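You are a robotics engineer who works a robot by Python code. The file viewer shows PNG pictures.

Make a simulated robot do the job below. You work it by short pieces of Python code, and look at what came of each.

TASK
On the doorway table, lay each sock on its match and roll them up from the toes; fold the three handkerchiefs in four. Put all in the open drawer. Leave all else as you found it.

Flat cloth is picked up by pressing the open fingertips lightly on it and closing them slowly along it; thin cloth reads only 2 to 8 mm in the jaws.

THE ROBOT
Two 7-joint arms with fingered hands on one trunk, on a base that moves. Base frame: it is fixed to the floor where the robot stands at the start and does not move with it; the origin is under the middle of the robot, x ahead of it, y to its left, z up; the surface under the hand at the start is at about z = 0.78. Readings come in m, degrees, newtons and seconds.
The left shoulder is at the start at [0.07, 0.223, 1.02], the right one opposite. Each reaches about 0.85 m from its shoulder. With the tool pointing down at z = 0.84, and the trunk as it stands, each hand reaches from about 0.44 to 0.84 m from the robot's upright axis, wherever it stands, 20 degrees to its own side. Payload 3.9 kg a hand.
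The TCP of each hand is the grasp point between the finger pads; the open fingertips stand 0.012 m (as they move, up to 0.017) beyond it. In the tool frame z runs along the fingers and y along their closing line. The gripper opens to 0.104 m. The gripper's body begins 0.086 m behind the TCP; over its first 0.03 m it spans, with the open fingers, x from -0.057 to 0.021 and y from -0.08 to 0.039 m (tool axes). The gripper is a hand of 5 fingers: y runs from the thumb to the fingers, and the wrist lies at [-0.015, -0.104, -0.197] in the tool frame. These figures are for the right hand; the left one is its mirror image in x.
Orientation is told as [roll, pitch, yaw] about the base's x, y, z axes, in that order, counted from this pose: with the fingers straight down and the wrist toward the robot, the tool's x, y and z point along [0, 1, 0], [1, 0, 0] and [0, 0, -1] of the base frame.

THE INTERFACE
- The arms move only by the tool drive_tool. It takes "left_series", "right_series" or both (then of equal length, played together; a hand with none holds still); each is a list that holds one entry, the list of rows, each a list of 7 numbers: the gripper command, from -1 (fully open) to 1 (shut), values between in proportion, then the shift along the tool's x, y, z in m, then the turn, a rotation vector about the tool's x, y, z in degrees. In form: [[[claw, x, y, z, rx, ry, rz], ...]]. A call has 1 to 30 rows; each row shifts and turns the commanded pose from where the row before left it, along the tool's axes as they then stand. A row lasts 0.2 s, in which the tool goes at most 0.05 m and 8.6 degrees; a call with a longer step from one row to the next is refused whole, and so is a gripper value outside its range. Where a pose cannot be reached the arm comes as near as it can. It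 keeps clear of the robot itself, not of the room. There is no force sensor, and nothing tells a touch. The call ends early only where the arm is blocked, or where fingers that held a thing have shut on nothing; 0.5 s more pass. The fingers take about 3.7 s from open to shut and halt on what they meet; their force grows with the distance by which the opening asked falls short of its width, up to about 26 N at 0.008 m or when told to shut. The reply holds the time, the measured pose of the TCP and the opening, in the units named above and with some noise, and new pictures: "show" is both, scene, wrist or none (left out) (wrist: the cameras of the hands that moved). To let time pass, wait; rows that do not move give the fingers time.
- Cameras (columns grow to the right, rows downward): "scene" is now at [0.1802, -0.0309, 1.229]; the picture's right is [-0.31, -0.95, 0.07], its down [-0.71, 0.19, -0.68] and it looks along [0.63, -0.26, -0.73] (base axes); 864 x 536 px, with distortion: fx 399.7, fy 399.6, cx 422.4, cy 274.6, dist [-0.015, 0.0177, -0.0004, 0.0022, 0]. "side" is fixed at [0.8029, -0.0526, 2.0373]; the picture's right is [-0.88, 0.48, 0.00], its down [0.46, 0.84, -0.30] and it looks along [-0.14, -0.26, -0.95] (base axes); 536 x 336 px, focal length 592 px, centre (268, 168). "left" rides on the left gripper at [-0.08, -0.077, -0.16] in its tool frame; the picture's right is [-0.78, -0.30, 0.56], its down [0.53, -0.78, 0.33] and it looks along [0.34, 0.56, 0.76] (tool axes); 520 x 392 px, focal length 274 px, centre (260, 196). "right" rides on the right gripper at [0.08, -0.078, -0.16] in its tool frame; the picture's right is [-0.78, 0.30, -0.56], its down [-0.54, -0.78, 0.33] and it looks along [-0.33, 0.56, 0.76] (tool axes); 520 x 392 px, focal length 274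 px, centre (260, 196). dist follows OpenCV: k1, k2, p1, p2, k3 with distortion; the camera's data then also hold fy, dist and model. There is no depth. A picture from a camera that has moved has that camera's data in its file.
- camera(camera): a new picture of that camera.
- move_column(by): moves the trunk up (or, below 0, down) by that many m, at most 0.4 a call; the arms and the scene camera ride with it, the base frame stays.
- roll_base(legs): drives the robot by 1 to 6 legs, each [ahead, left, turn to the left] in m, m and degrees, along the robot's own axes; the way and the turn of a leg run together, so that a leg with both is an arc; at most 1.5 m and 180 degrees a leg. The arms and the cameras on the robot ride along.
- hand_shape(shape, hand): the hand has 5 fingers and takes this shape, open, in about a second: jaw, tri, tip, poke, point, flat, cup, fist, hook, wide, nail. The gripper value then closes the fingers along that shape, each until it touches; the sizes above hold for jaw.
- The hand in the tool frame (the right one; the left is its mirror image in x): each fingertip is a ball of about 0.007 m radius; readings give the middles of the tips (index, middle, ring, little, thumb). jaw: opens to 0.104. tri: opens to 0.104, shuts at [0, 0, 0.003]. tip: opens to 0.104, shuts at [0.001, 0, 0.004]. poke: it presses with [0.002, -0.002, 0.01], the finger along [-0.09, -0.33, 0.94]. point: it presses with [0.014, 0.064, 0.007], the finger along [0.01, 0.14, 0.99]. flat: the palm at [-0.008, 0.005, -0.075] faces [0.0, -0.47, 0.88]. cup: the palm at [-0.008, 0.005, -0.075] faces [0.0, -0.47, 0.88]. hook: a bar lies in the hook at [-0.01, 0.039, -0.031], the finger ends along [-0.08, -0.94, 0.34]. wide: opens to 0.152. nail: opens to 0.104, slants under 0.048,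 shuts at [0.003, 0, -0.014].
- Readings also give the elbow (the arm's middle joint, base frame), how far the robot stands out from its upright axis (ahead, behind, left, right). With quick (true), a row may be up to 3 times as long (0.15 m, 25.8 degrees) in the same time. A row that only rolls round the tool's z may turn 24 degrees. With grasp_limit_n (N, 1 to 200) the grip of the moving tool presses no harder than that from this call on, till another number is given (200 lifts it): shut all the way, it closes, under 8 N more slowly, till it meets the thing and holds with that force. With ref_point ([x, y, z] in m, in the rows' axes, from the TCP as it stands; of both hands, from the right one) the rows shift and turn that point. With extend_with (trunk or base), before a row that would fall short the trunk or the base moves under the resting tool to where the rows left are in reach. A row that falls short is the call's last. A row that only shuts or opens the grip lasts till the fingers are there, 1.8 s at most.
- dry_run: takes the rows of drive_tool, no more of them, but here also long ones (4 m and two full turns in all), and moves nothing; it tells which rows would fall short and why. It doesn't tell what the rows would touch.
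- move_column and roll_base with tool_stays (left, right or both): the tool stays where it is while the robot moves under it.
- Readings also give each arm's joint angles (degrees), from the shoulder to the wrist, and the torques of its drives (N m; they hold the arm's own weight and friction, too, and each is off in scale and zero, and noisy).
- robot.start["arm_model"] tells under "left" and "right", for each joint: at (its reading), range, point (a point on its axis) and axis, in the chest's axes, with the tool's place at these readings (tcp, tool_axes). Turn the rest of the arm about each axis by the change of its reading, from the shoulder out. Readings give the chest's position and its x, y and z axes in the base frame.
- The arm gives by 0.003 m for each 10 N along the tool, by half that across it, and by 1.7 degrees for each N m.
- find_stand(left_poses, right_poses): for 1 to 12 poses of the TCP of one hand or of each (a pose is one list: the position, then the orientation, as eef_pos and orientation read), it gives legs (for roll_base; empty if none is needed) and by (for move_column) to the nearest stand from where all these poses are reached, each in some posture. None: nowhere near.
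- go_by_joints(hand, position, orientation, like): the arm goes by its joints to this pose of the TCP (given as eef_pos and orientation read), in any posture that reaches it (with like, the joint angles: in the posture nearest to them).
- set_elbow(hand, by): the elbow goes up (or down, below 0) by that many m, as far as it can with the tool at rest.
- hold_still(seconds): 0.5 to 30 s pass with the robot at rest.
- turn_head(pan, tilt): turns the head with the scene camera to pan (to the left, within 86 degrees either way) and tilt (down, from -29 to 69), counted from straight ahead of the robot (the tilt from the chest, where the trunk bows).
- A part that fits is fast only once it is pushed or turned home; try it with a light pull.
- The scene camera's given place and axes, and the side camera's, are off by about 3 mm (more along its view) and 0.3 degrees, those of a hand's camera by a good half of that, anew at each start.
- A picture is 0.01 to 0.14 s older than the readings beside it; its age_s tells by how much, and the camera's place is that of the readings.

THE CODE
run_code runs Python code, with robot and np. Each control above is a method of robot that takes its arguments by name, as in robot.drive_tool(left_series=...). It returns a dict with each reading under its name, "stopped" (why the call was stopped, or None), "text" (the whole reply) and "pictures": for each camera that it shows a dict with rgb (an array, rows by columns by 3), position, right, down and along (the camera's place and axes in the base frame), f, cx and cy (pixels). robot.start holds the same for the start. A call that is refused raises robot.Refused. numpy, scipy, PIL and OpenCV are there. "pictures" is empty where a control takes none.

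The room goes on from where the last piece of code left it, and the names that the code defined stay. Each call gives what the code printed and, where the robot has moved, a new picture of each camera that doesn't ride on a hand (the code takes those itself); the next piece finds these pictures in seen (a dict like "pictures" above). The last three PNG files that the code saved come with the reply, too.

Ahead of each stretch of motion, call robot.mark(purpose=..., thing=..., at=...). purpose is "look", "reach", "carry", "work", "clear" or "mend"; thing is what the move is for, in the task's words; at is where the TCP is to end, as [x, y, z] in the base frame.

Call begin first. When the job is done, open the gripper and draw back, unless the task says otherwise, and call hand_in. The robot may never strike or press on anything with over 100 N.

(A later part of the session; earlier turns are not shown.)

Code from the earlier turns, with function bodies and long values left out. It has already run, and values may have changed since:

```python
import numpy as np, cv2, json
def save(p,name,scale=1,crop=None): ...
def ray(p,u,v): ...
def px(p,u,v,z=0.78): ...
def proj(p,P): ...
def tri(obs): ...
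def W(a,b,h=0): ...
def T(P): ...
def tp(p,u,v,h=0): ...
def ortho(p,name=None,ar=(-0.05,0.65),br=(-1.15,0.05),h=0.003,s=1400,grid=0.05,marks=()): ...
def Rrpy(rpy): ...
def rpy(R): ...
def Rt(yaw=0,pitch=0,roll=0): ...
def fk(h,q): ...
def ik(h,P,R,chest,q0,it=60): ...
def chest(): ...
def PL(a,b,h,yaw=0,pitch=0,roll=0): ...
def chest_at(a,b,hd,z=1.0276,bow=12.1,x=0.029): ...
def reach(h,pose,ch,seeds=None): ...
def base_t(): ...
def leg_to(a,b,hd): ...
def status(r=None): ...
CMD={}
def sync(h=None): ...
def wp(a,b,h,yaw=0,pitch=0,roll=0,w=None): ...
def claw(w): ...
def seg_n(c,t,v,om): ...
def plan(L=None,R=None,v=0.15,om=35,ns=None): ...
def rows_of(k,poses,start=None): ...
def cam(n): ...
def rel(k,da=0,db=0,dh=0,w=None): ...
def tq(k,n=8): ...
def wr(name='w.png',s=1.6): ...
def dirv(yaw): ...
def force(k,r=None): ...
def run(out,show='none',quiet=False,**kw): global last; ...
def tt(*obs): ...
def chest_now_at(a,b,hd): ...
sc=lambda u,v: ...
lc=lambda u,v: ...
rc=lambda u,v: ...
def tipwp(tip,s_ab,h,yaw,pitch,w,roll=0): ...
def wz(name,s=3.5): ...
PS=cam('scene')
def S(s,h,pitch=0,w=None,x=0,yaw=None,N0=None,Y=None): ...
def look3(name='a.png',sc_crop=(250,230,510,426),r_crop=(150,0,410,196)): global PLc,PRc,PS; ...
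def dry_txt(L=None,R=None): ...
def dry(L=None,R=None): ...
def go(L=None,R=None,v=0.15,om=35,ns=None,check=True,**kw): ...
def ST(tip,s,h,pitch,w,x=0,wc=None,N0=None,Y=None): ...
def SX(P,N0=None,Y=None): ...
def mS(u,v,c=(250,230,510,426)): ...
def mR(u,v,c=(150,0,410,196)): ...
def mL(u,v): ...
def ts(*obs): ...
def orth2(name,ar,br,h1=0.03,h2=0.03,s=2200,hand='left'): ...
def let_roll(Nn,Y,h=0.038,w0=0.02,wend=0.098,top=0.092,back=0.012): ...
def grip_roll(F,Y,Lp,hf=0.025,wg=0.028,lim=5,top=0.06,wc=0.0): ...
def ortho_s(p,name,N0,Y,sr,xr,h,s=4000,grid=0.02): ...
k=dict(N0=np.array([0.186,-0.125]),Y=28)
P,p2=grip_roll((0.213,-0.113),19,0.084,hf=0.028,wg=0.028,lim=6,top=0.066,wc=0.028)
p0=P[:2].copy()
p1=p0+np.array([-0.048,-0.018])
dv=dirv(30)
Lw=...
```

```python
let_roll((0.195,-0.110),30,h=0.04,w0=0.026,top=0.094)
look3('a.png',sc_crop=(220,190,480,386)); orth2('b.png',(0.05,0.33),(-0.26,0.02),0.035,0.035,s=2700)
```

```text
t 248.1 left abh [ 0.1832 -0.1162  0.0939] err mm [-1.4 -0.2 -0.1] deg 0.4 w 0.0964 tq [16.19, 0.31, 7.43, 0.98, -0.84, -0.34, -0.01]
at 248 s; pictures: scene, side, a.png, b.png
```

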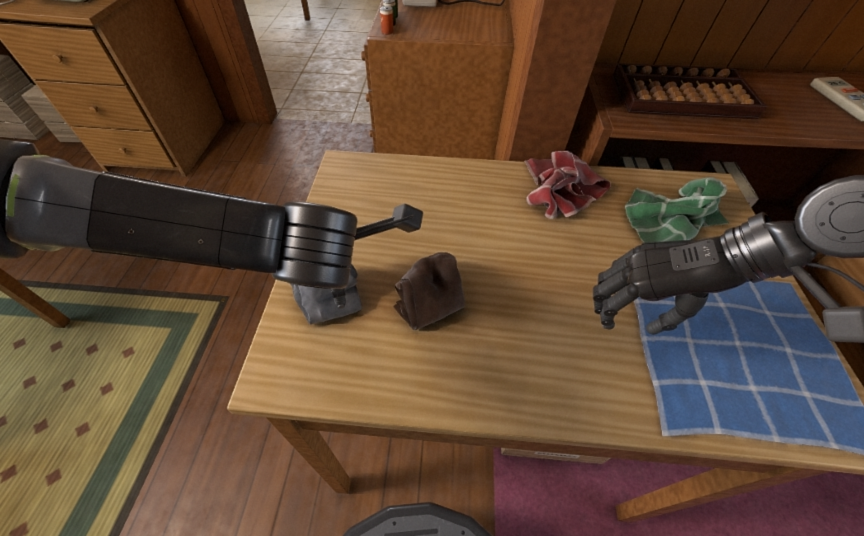

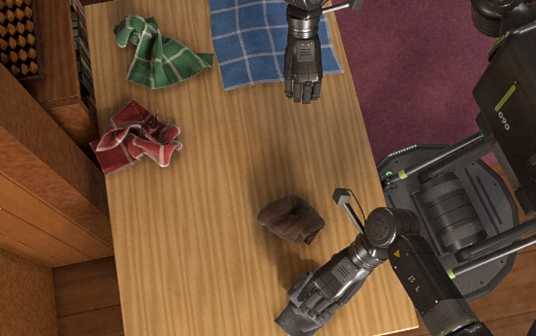

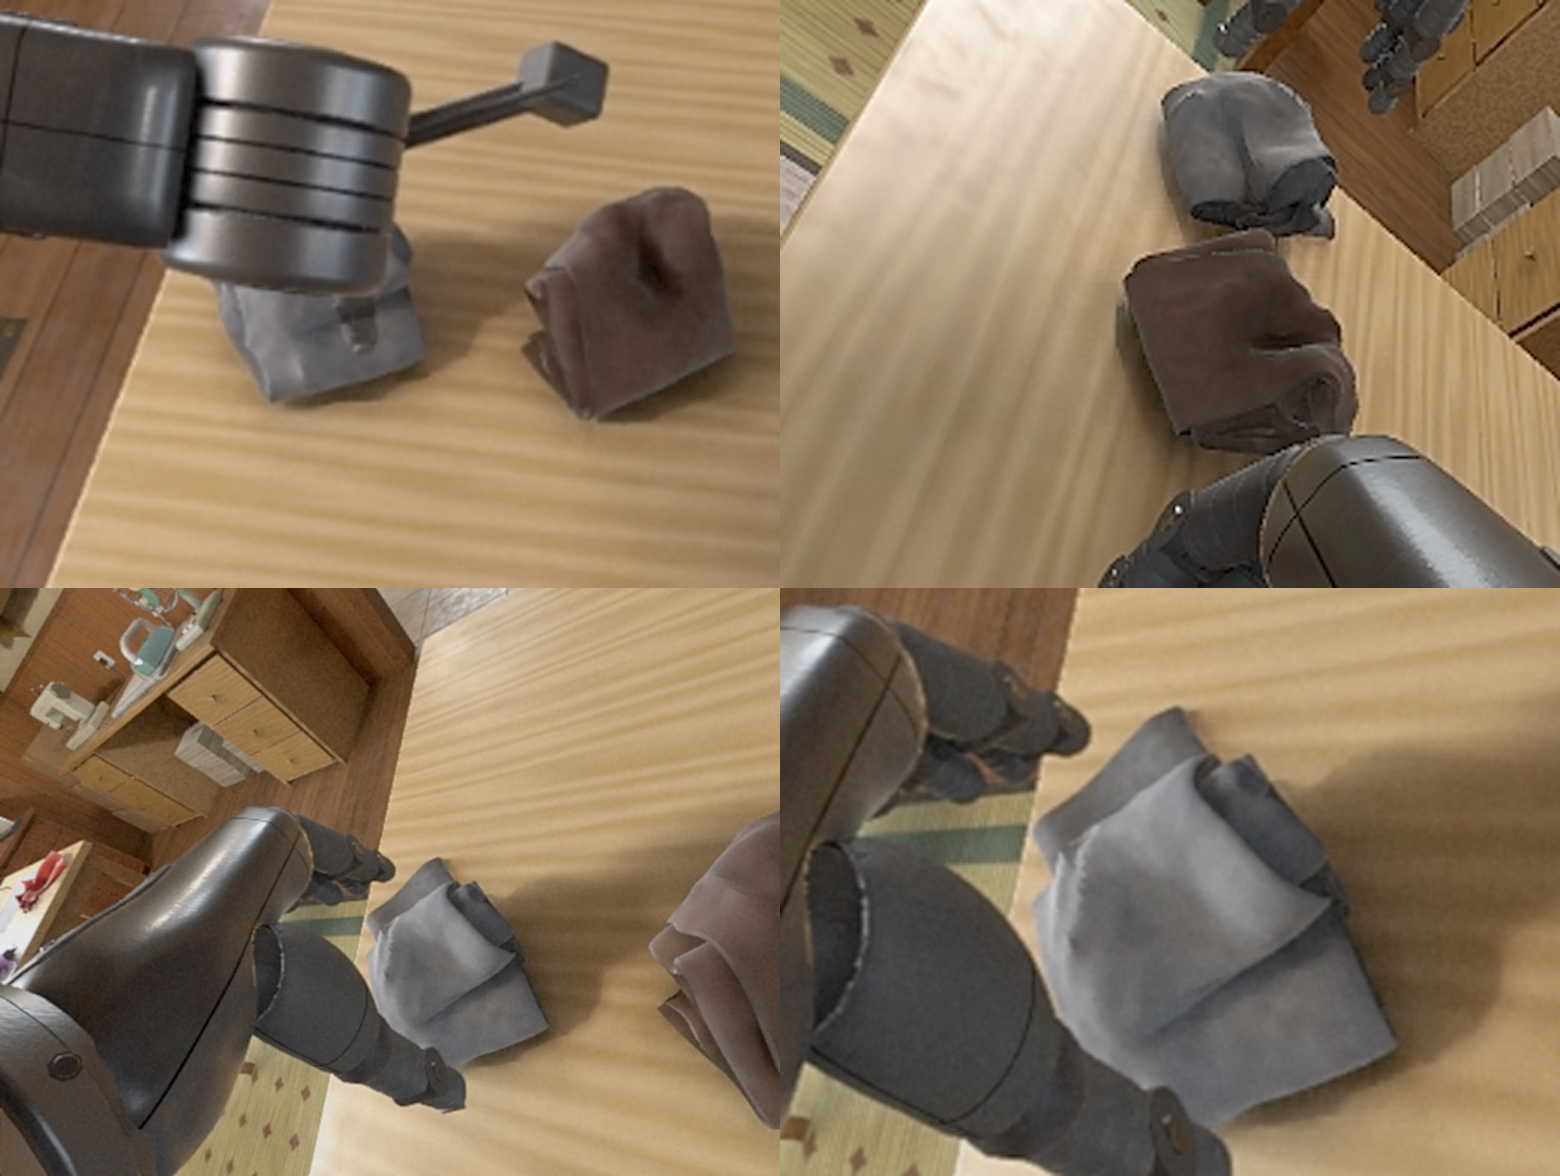

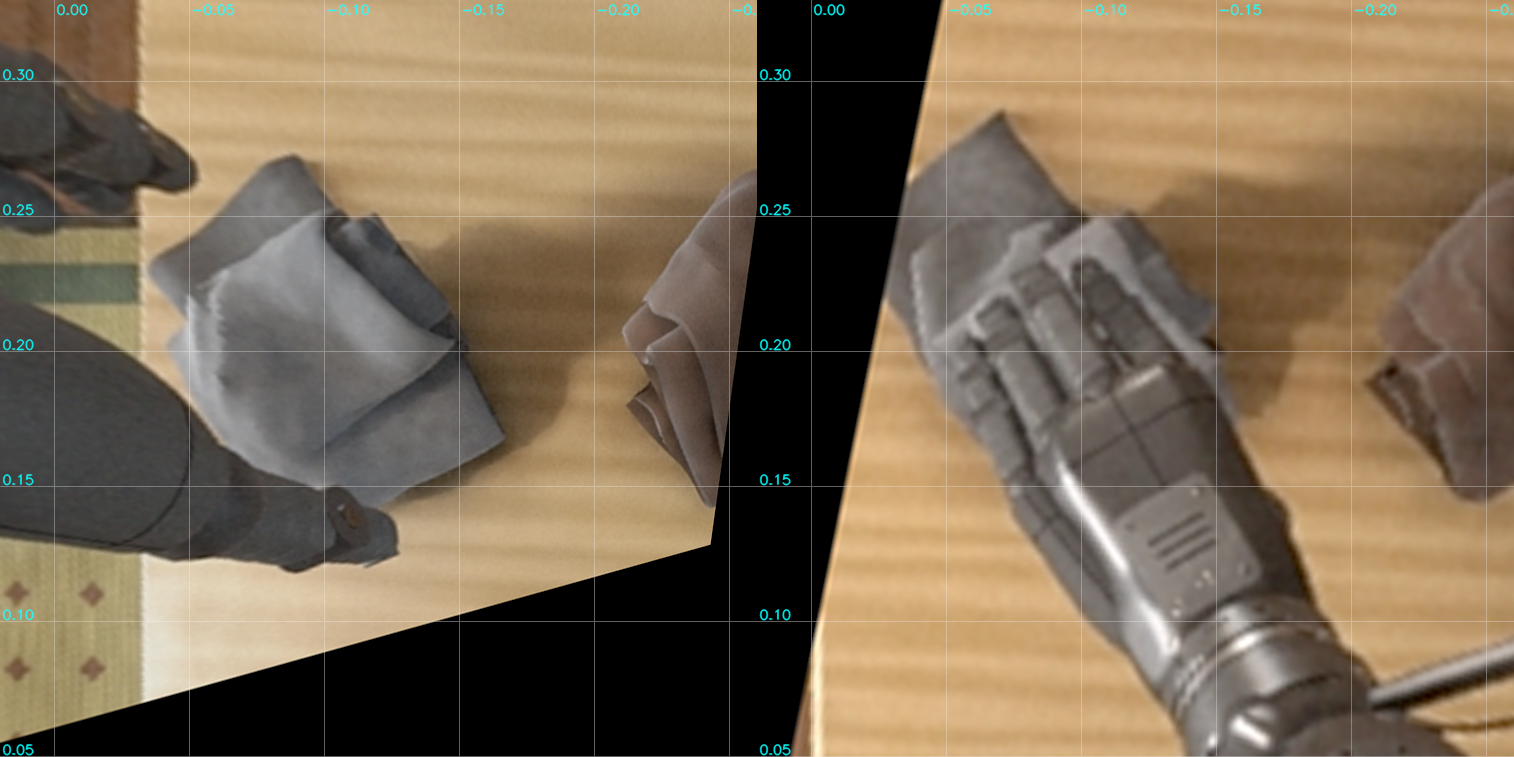

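```python
status()
import inspect
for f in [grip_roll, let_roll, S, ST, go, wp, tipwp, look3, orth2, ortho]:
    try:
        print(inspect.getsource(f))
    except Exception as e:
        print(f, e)
look3('cur')
```

```text
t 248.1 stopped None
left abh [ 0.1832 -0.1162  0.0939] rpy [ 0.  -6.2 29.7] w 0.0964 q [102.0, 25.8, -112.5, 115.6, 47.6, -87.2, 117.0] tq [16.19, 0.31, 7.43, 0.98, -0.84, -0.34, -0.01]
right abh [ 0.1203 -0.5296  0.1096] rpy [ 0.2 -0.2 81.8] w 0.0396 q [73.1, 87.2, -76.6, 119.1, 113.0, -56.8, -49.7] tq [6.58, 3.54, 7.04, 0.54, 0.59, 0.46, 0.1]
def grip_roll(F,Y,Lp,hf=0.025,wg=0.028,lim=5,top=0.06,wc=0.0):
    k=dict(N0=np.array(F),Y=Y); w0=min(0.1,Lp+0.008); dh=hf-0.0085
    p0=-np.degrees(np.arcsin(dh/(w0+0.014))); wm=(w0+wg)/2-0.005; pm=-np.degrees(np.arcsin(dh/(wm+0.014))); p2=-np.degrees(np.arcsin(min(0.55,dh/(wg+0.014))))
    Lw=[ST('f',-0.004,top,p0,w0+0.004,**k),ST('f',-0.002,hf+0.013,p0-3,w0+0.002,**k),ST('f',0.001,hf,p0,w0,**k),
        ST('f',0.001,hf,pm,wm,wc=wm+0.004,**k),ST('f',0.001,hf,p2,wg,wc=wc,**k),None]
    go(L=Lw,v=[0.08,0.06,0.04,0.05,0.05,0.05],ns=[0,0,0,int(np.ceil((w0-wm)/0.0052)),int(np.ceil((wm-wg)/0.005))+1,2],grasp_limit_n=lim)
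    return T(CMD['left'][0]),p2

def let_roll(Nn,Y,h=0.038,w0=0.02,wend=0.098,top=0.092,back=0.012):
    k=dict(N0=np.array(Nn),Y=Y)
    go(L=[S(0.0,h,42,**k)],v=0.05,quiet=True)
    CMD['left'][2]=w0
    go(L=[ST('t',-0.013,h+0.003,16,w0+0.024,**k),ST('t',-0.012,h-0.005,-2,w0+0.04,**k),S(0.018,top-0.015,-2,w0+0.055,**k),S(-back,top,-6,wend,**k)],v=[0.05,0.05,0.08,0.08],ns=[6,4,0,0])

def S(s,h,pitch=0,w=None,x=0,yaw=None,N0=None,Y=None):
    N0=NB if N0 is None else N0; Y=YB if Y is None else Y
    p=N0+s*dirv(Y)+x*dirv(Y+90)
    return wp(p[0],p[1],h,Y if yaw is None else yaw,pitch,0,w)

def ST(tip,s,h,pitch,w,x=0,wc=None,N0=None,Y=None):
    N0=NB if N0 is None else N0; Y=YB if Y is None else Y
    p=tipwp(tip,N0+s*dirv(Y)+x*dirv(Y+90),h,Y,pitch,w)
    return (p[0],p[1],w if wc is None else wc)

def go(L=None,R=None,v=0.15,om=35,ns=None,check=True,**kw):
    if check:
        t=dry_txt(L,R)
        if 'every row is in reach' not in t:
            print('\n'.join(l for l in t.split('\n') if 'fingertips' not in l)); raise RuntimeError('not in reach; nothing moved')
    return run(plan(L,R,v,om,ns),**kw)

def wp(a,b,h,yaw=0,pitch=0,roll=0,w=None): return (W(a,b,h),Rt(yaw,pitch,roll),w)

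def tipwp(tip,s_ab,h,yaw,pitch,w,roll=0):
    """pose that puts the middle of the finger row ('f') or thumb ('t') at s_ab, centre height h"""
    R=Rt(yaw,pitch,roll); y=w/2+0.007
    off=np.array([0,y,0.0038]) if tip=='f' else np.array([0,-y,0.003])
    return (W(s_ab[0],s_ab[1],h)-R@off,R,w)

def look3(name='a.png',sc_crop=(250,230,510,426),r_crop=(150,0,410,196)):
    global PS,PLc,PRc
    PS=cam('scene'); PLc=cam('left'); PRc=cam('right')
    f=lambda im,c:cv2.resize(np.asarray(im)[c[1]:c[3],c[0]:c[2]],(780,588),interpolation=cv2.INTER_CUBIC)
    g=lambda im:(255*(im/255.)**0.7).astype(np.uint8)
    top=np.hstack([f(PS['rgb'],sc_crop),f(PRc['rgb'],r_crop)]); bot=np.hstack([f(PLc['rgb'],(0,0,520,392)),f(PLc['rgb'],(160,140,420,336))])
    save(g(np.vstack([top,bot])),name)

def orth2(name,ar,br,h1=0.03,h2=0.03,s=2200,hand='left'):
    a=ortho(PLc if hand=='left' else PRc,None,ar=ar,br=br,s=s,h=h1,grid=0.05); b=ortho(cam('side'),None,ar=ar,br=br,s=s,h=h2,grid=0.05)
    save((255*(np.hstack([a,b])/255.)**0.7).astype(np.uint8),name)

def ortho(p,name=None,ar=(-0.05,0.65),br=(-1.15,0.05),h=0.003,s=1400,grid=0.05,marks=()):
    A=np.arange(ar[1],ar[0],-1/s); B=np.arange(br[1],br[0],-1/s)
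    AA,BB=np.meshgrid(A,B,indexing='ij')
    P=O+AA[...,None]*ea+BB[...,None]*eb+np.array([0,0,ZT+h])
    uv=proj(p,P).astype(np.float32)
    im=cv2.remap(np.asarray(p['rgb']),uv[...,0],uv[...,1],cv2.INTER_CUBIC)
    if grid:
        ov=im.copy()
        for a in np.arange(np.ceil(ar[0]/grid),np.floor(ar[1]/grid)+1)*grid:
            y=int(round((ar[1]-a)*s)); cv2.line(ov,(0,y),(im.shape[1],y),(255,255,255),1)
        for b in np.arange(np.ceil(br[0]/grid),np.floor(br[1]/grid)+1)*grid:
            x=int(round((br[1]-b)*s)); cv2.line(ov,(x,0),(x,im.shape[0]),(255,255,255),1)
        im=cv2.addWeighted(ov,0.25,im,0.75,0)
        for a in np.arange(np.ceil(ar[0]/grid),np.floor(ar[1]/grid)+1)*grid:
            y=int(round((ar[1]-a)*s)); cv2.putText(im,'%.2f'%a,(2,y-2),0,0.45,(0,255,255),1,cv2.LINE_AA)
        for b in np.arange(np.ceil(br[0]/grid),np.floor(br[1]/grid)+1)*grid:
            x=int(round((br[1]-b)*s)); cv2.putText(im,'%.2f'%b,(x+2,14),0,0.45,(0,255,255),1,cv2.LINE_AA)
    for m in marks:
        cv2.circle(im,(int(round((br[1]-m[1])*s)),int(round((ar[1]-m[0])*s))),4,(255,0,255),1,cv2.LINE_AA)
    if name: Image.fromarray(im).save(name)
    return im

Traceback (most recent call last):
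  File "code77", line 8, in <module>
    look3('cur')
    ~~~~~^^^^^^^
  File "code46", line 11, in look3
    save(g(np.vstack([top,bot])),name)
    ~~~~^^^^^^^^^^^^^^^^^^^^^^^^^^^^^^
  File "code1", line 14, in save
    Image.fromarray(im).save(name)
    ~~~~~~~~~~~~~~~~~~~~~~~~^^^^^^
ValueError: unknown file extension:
at 248 s; pictures: none, as the robot has not moved
```

```python
look3('cur.png')
orth2('o.png',(0.05,0.38),(-0.36,0.03),0.03,0.03,s=2000)
save(PS,'scene.png',1.5)
```

```text
at 248 s; pictures: cur.png, o.png, scene.png
```

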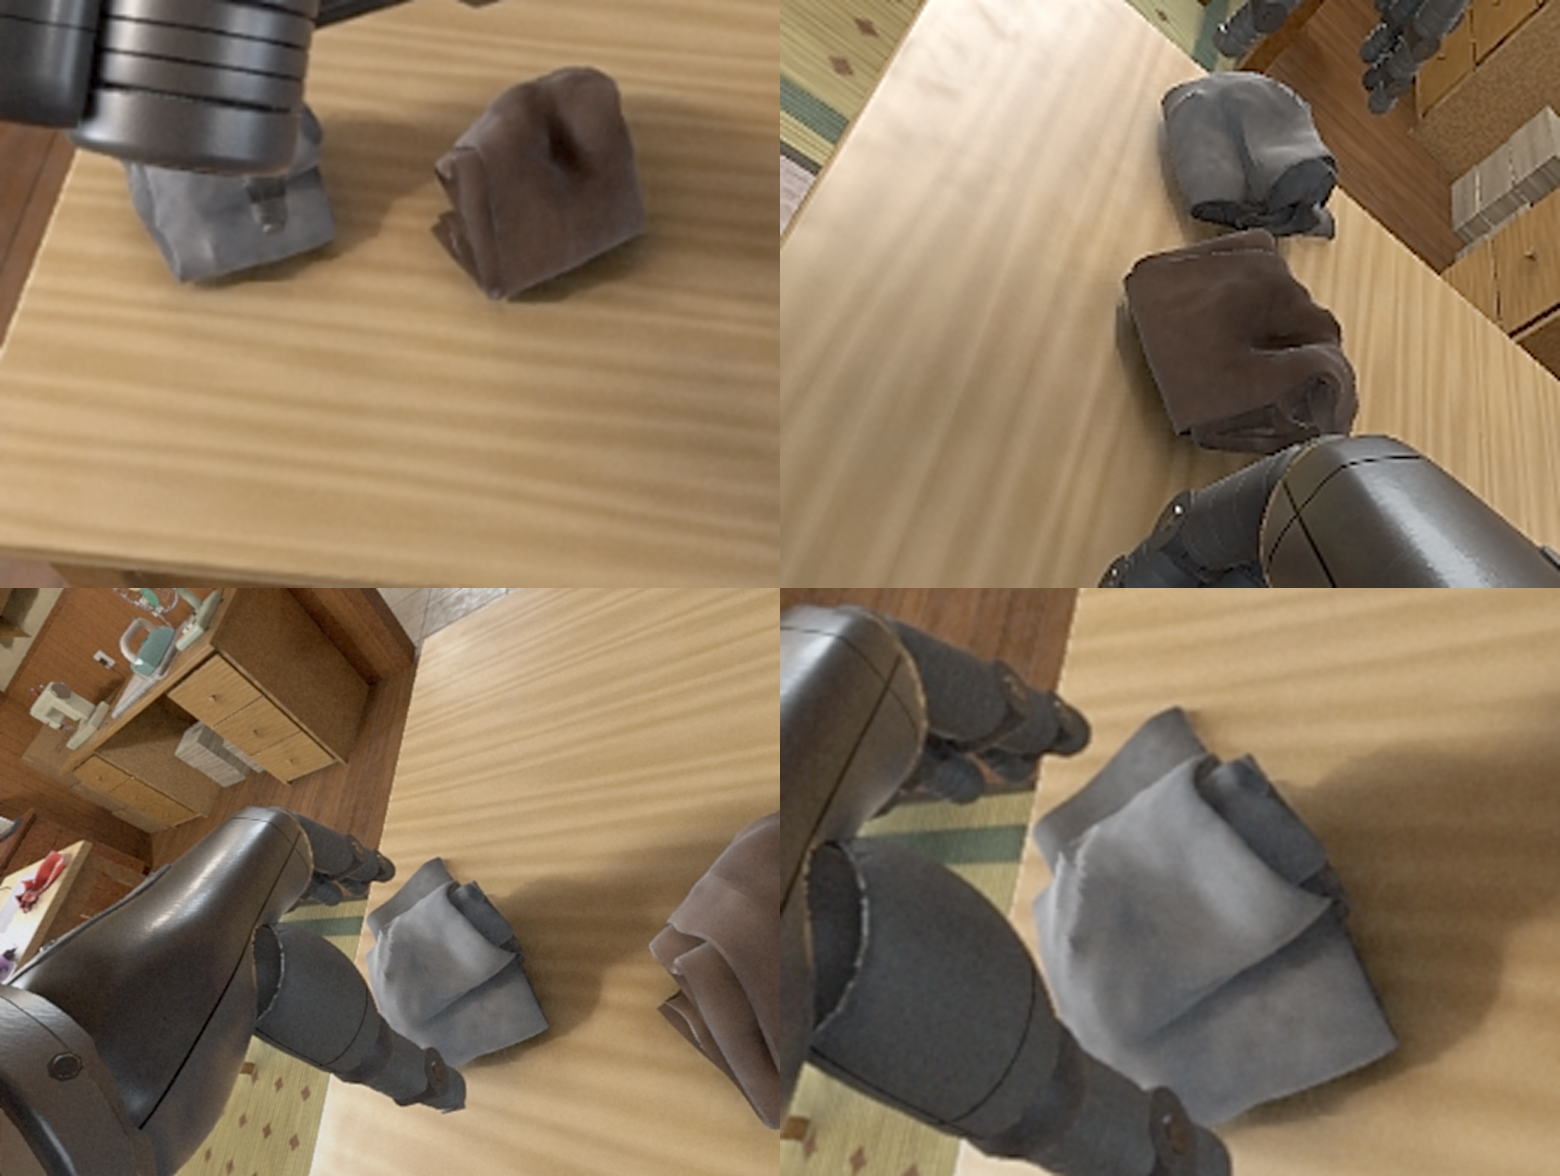

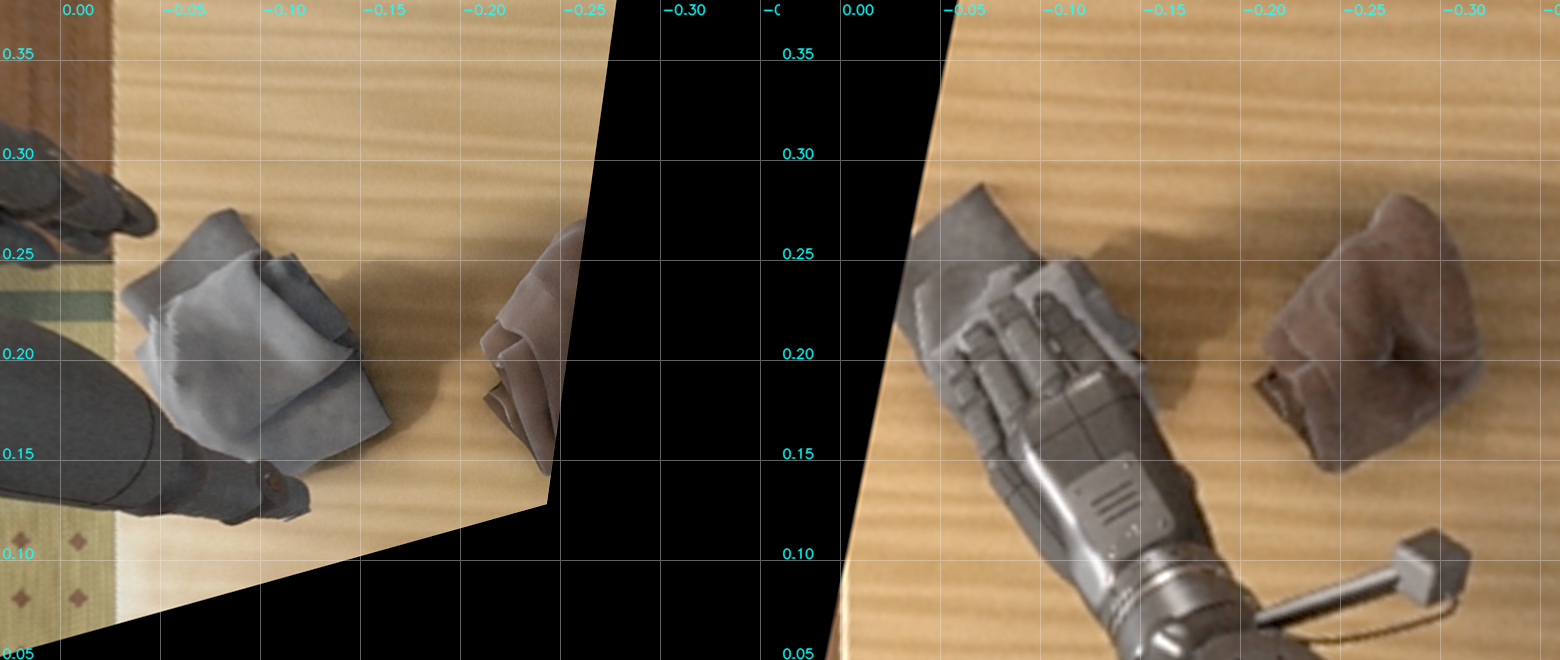

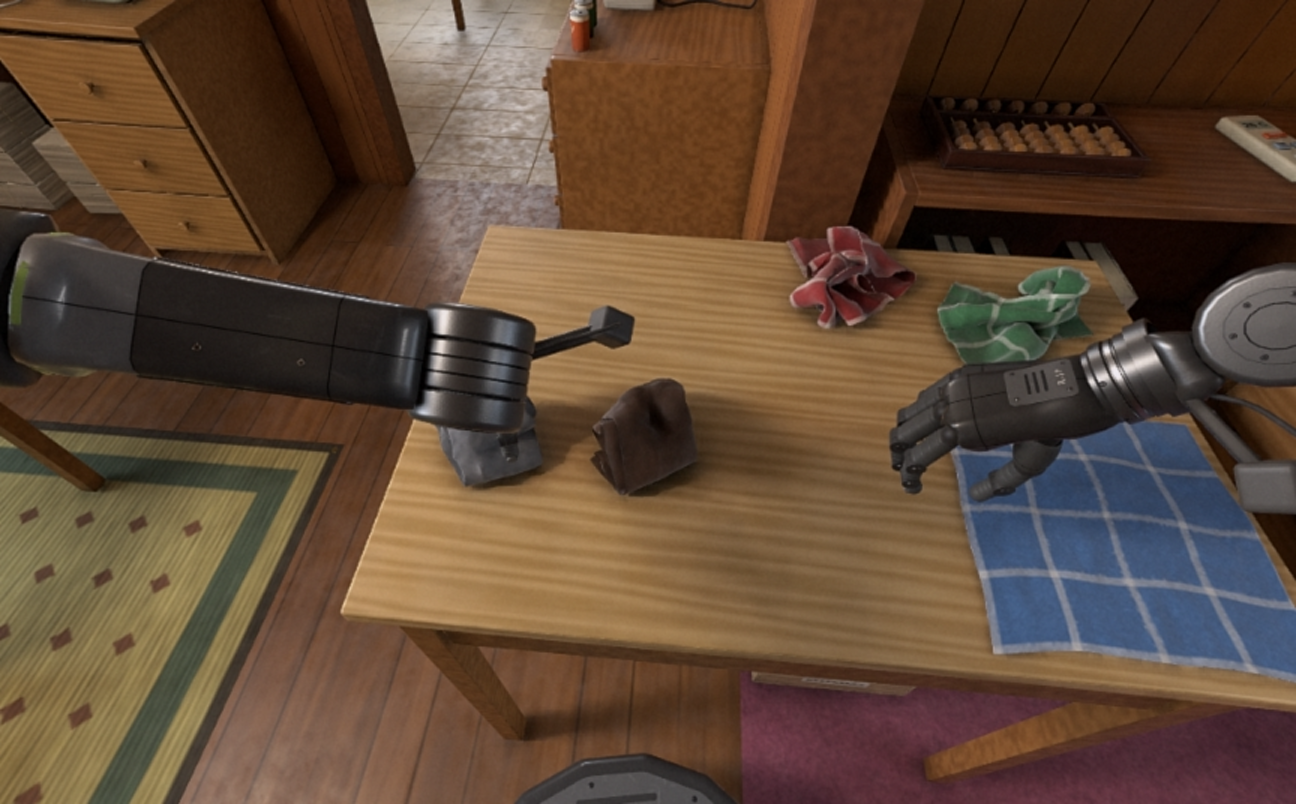

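```python
robot.mark(purpose="work",thing="grey socks",at=list(map(float,W(0.21,-0.095,0.025))))
F=np.array([0.234,-0.082]); Y=30
G,p2=grip_roll(F,Y,Lp=0.092,hf=0.031,wg=0.038,lim=6,top=0.078,wc=0.036)
print(G,p2); status()
look3('cur.png')
```

```text
t 253.4 left abh [ 0.2118 -0.0941  0.0233] err mm [-1.4 -0.   0.1] deg 0.1 w 0.0316 tq [16.24, 0.13, 6.62, 1.69, -0.86, -0.57, -0.03]
[ 0.21314237 -0.09404216  0.02317586] -25.638542487044873
t 253.4 stopped None
left abh [ 0.2118 -0.0941  0.0233] rpy [  0.  -25.6  29.9] w 0.0316 q [91.9, 19.2, -125.3, 109.3, 20.5, -94.2, 130.6] tq [16.24, 0.13, 6.62, 1.69, -0.86, -0.57, -0.03]
right abh [ 0.1204 -0.5295  0.1098] rpy [ 0.2 -0.2 81.8] w 0.0396 q [73.2, 87.3, -76.5, 119.2, 113.1, -57.0, -49.6] tq [6.27, 3.96, 7.21, 0.33, 0.56, 0.5, 0.08]
at 253 s; pictures: scene, side, cur.png
```

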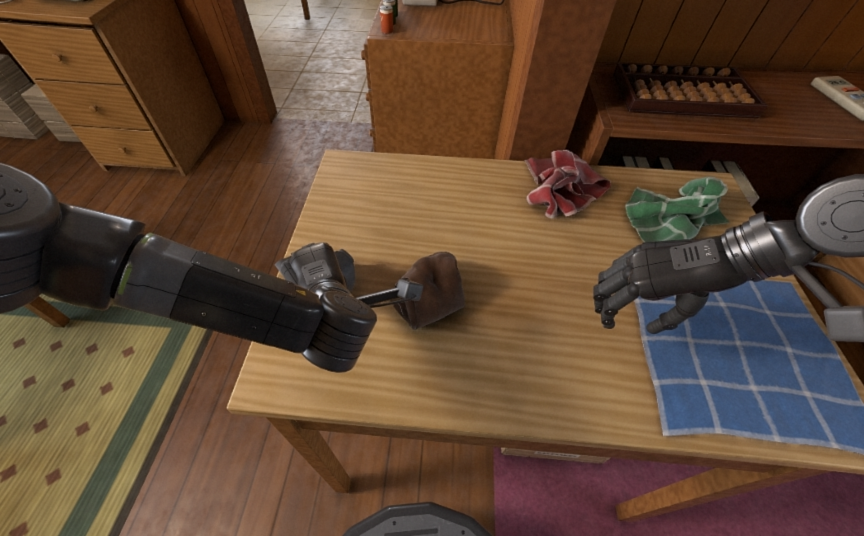

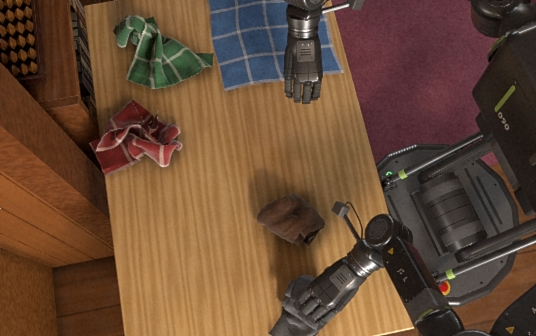

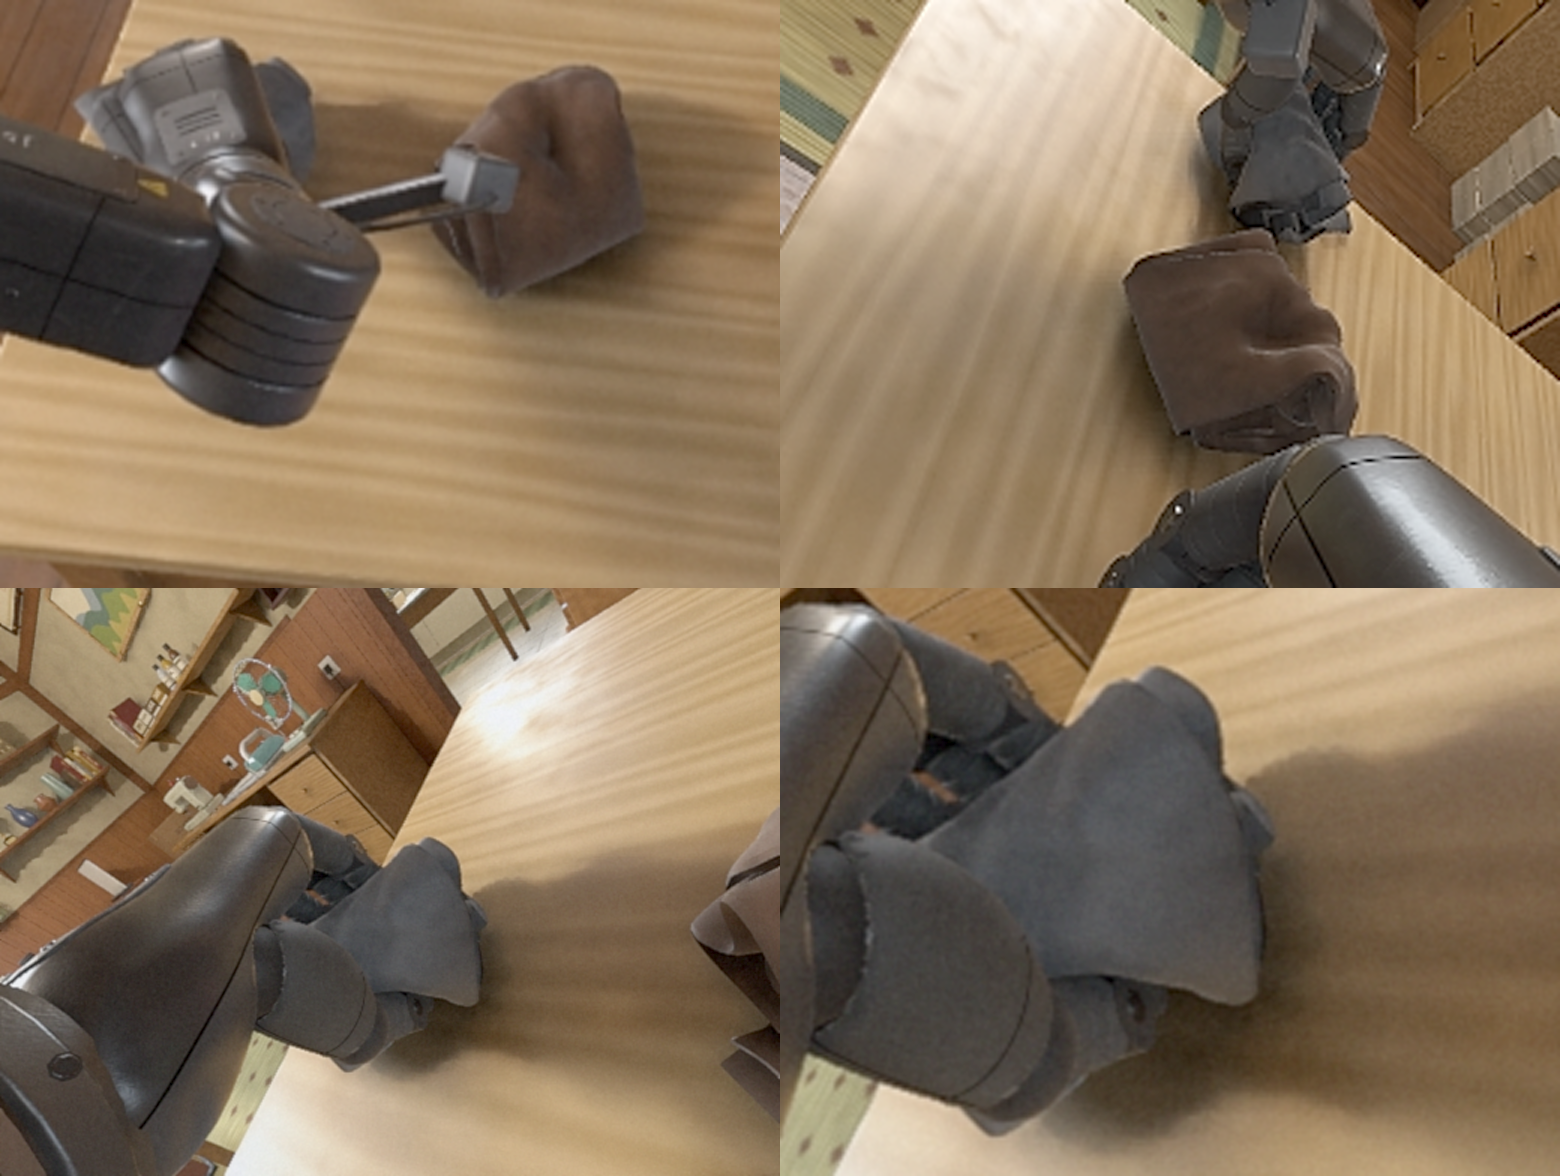

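```python
status()
print(T(CMD['left'][0]),CMD['left'][2])
k=dict(N0=G[:2].copy(),Y=30)
path=[S(-0.02,0.036,-16,**k),S(-0.045,0.044,-2,**k),S(-0.039,0.057,20,**k),S(-0.027,0.06,42,**k),S(-0.012,0.052,53,**k),S(-0.002,0.044,52,**k)]
Nn=T(path[-1][0])[:2]; k2=dict(N0=Nn,Y=30)
relz=[S(0,0.04,42,**k2),ST('t',-0.016,0.047,18,0.054,**k2),ST('t',-0.016,0.044,-2,0.07,**k2),S(0.024,0.095,-2,0.08,**k2)]
print(Nn)
print(dry_txt(L=path+relz))
```

```text
t 253.4 stopped None
left abh [ 0.2118 -0.0941  0.0233] rpy [  0.  -25.6  29.9] w 0.0316 q [91.9, 19.2, -125.3, 109.3, 20.5, -94.2, 130.6] tq [16.24, 0.13, 6.62, 1.69, -0.86, -0.57, -0.03]
right abh [ 0.1204 -0.5295  0.1098] rpy [ 0.2 -0.2 81.8] w 0.0396 q [73.2, 87.3, -76.5, 119.2, 113.1, -57.0, -49.6] tq [6.27, 3.96, 7.21, 0.33, 0.56, 0.5, 0.08]
[ 0.21314237 -0.09404216  0.02317586] 0.036
[ 0.21141032 -0.09504216]
every row is in reach
left fingertips at the last pose, as now bent (base frame): [[0.729, -0.099, 0.872], [0.721, -0.084, 0.872], [0.715, -0.069, 0.876], [0.713, -0.053, 0.888], [0.683, -0.103, 0.872]]
at 254 s; pictures: scene, side
```

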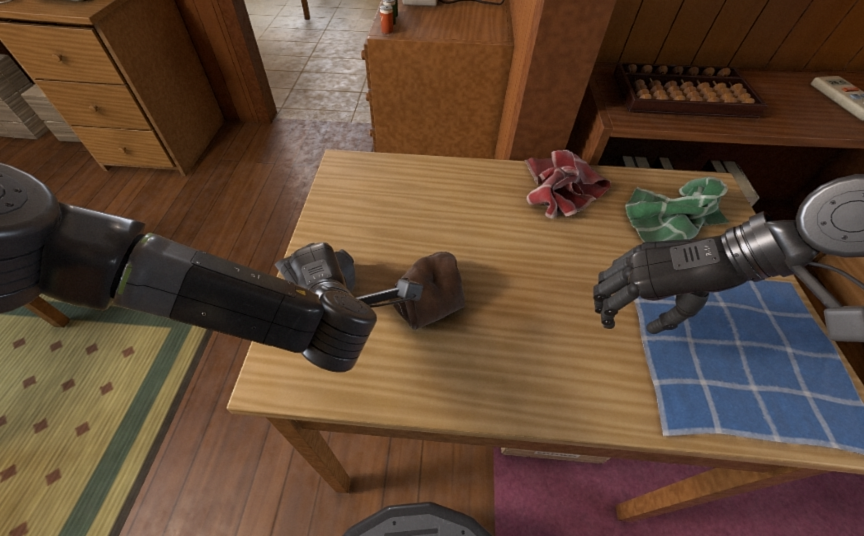

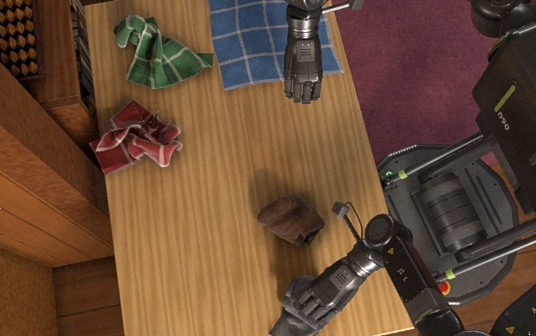

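```python
robot.mark(purpose="work",thing="grey socks",at=list(map(float,path[-1][0])))
go(L=path,v=0.07)
look3('cur.png')
orth2('o.png',(0.05,0.38),(-0.36,0.03),0.03,0.03,s=2000)
```

```text
t 257.6 left abh [ 0.2105 -0.0947  0.0438] err mm [-0.9  0.4 -0.2] deg 0.2 w 0.0316 tq [20.15, 0.03, 6.71, 1.32, 0.06, 0.05, 0.03]
at 258 s; pictures: scene, side, cur.png, o.png
```

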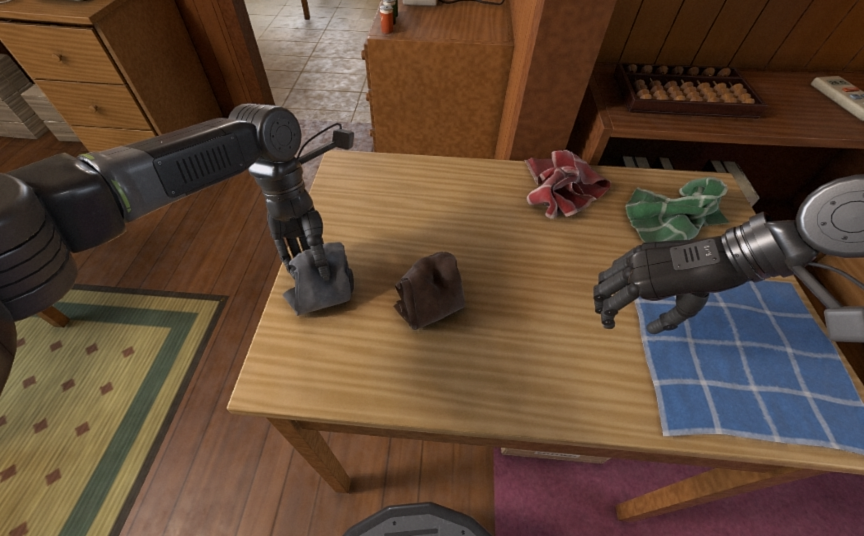

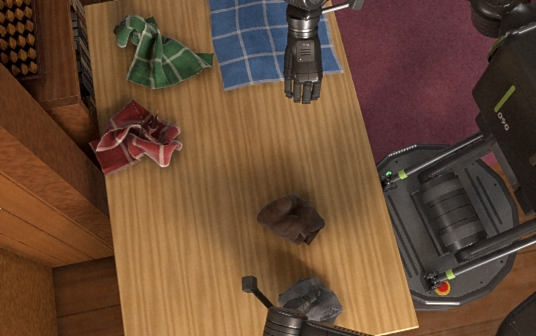

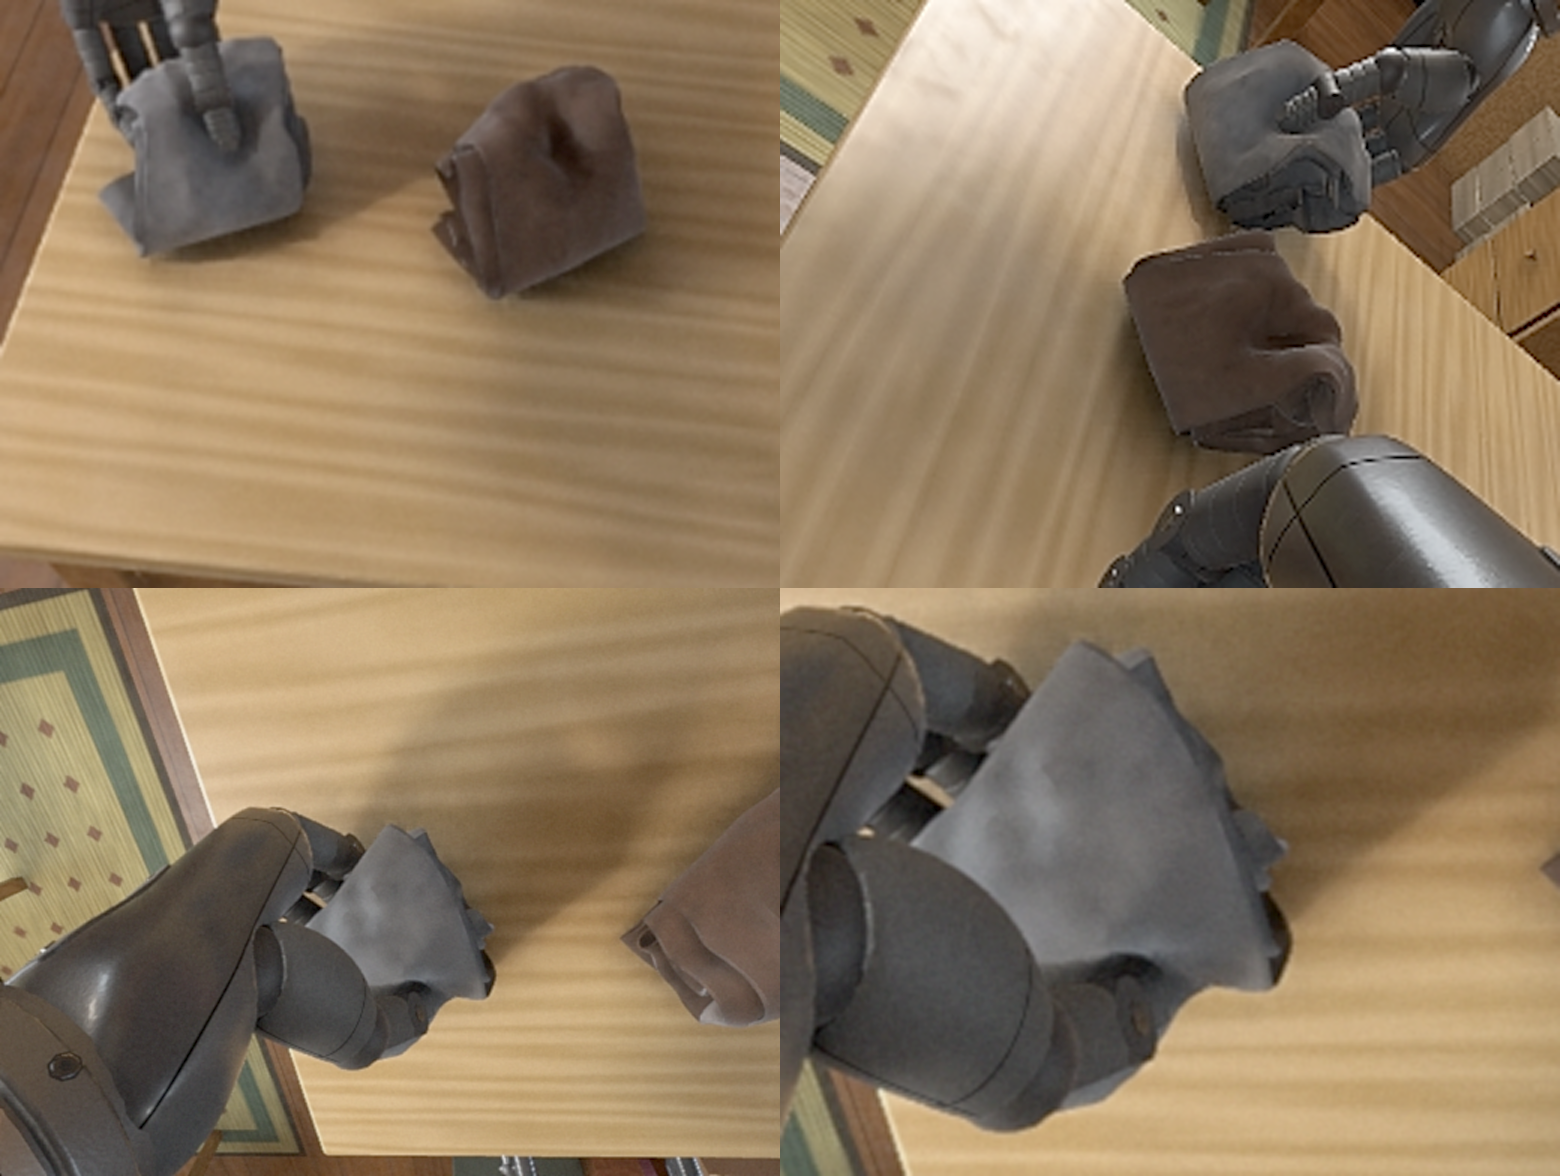

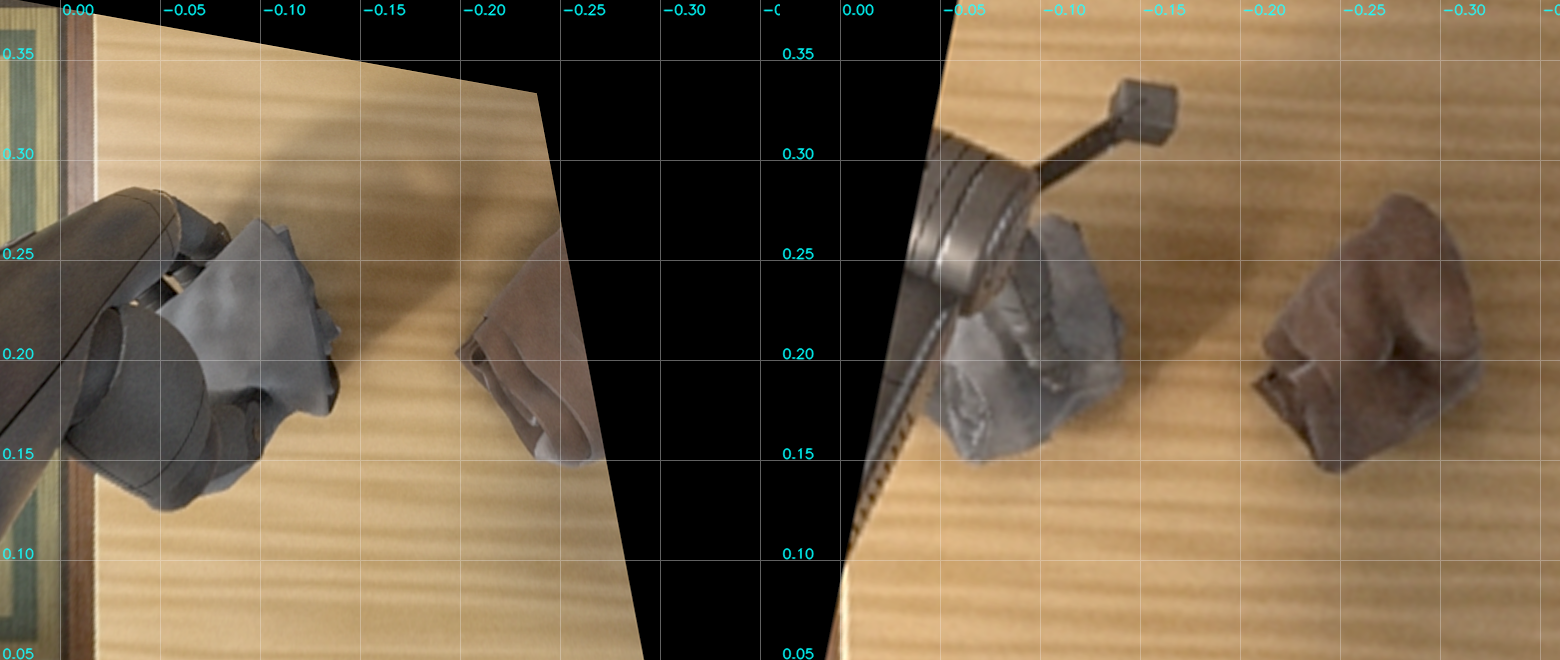

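```python
robot.mark(purpose="clear",thing="grey socks",at=list(map(float,relz[-1][0])))
go(L=relz,v=[0.05,0.05,0.05,0.08],ns=[0,6,4,0])
look3('cur.png')
orth2('o.png',(0.05,0.38),(-0.36,0.03),0.03,0.03,s=2000)
```

```text
t 261.8 left abh [ 0.2307 -0.0836  0.0947] err mm [-1.5 -0.5 -0.3] deg 0.2 w 0.0796 tq [17.31, 0.14, 7.79, 0.59, -0.78, -0.2, -0.07]
at 262 s; pictures: scene, side, cur.png, o.png
```

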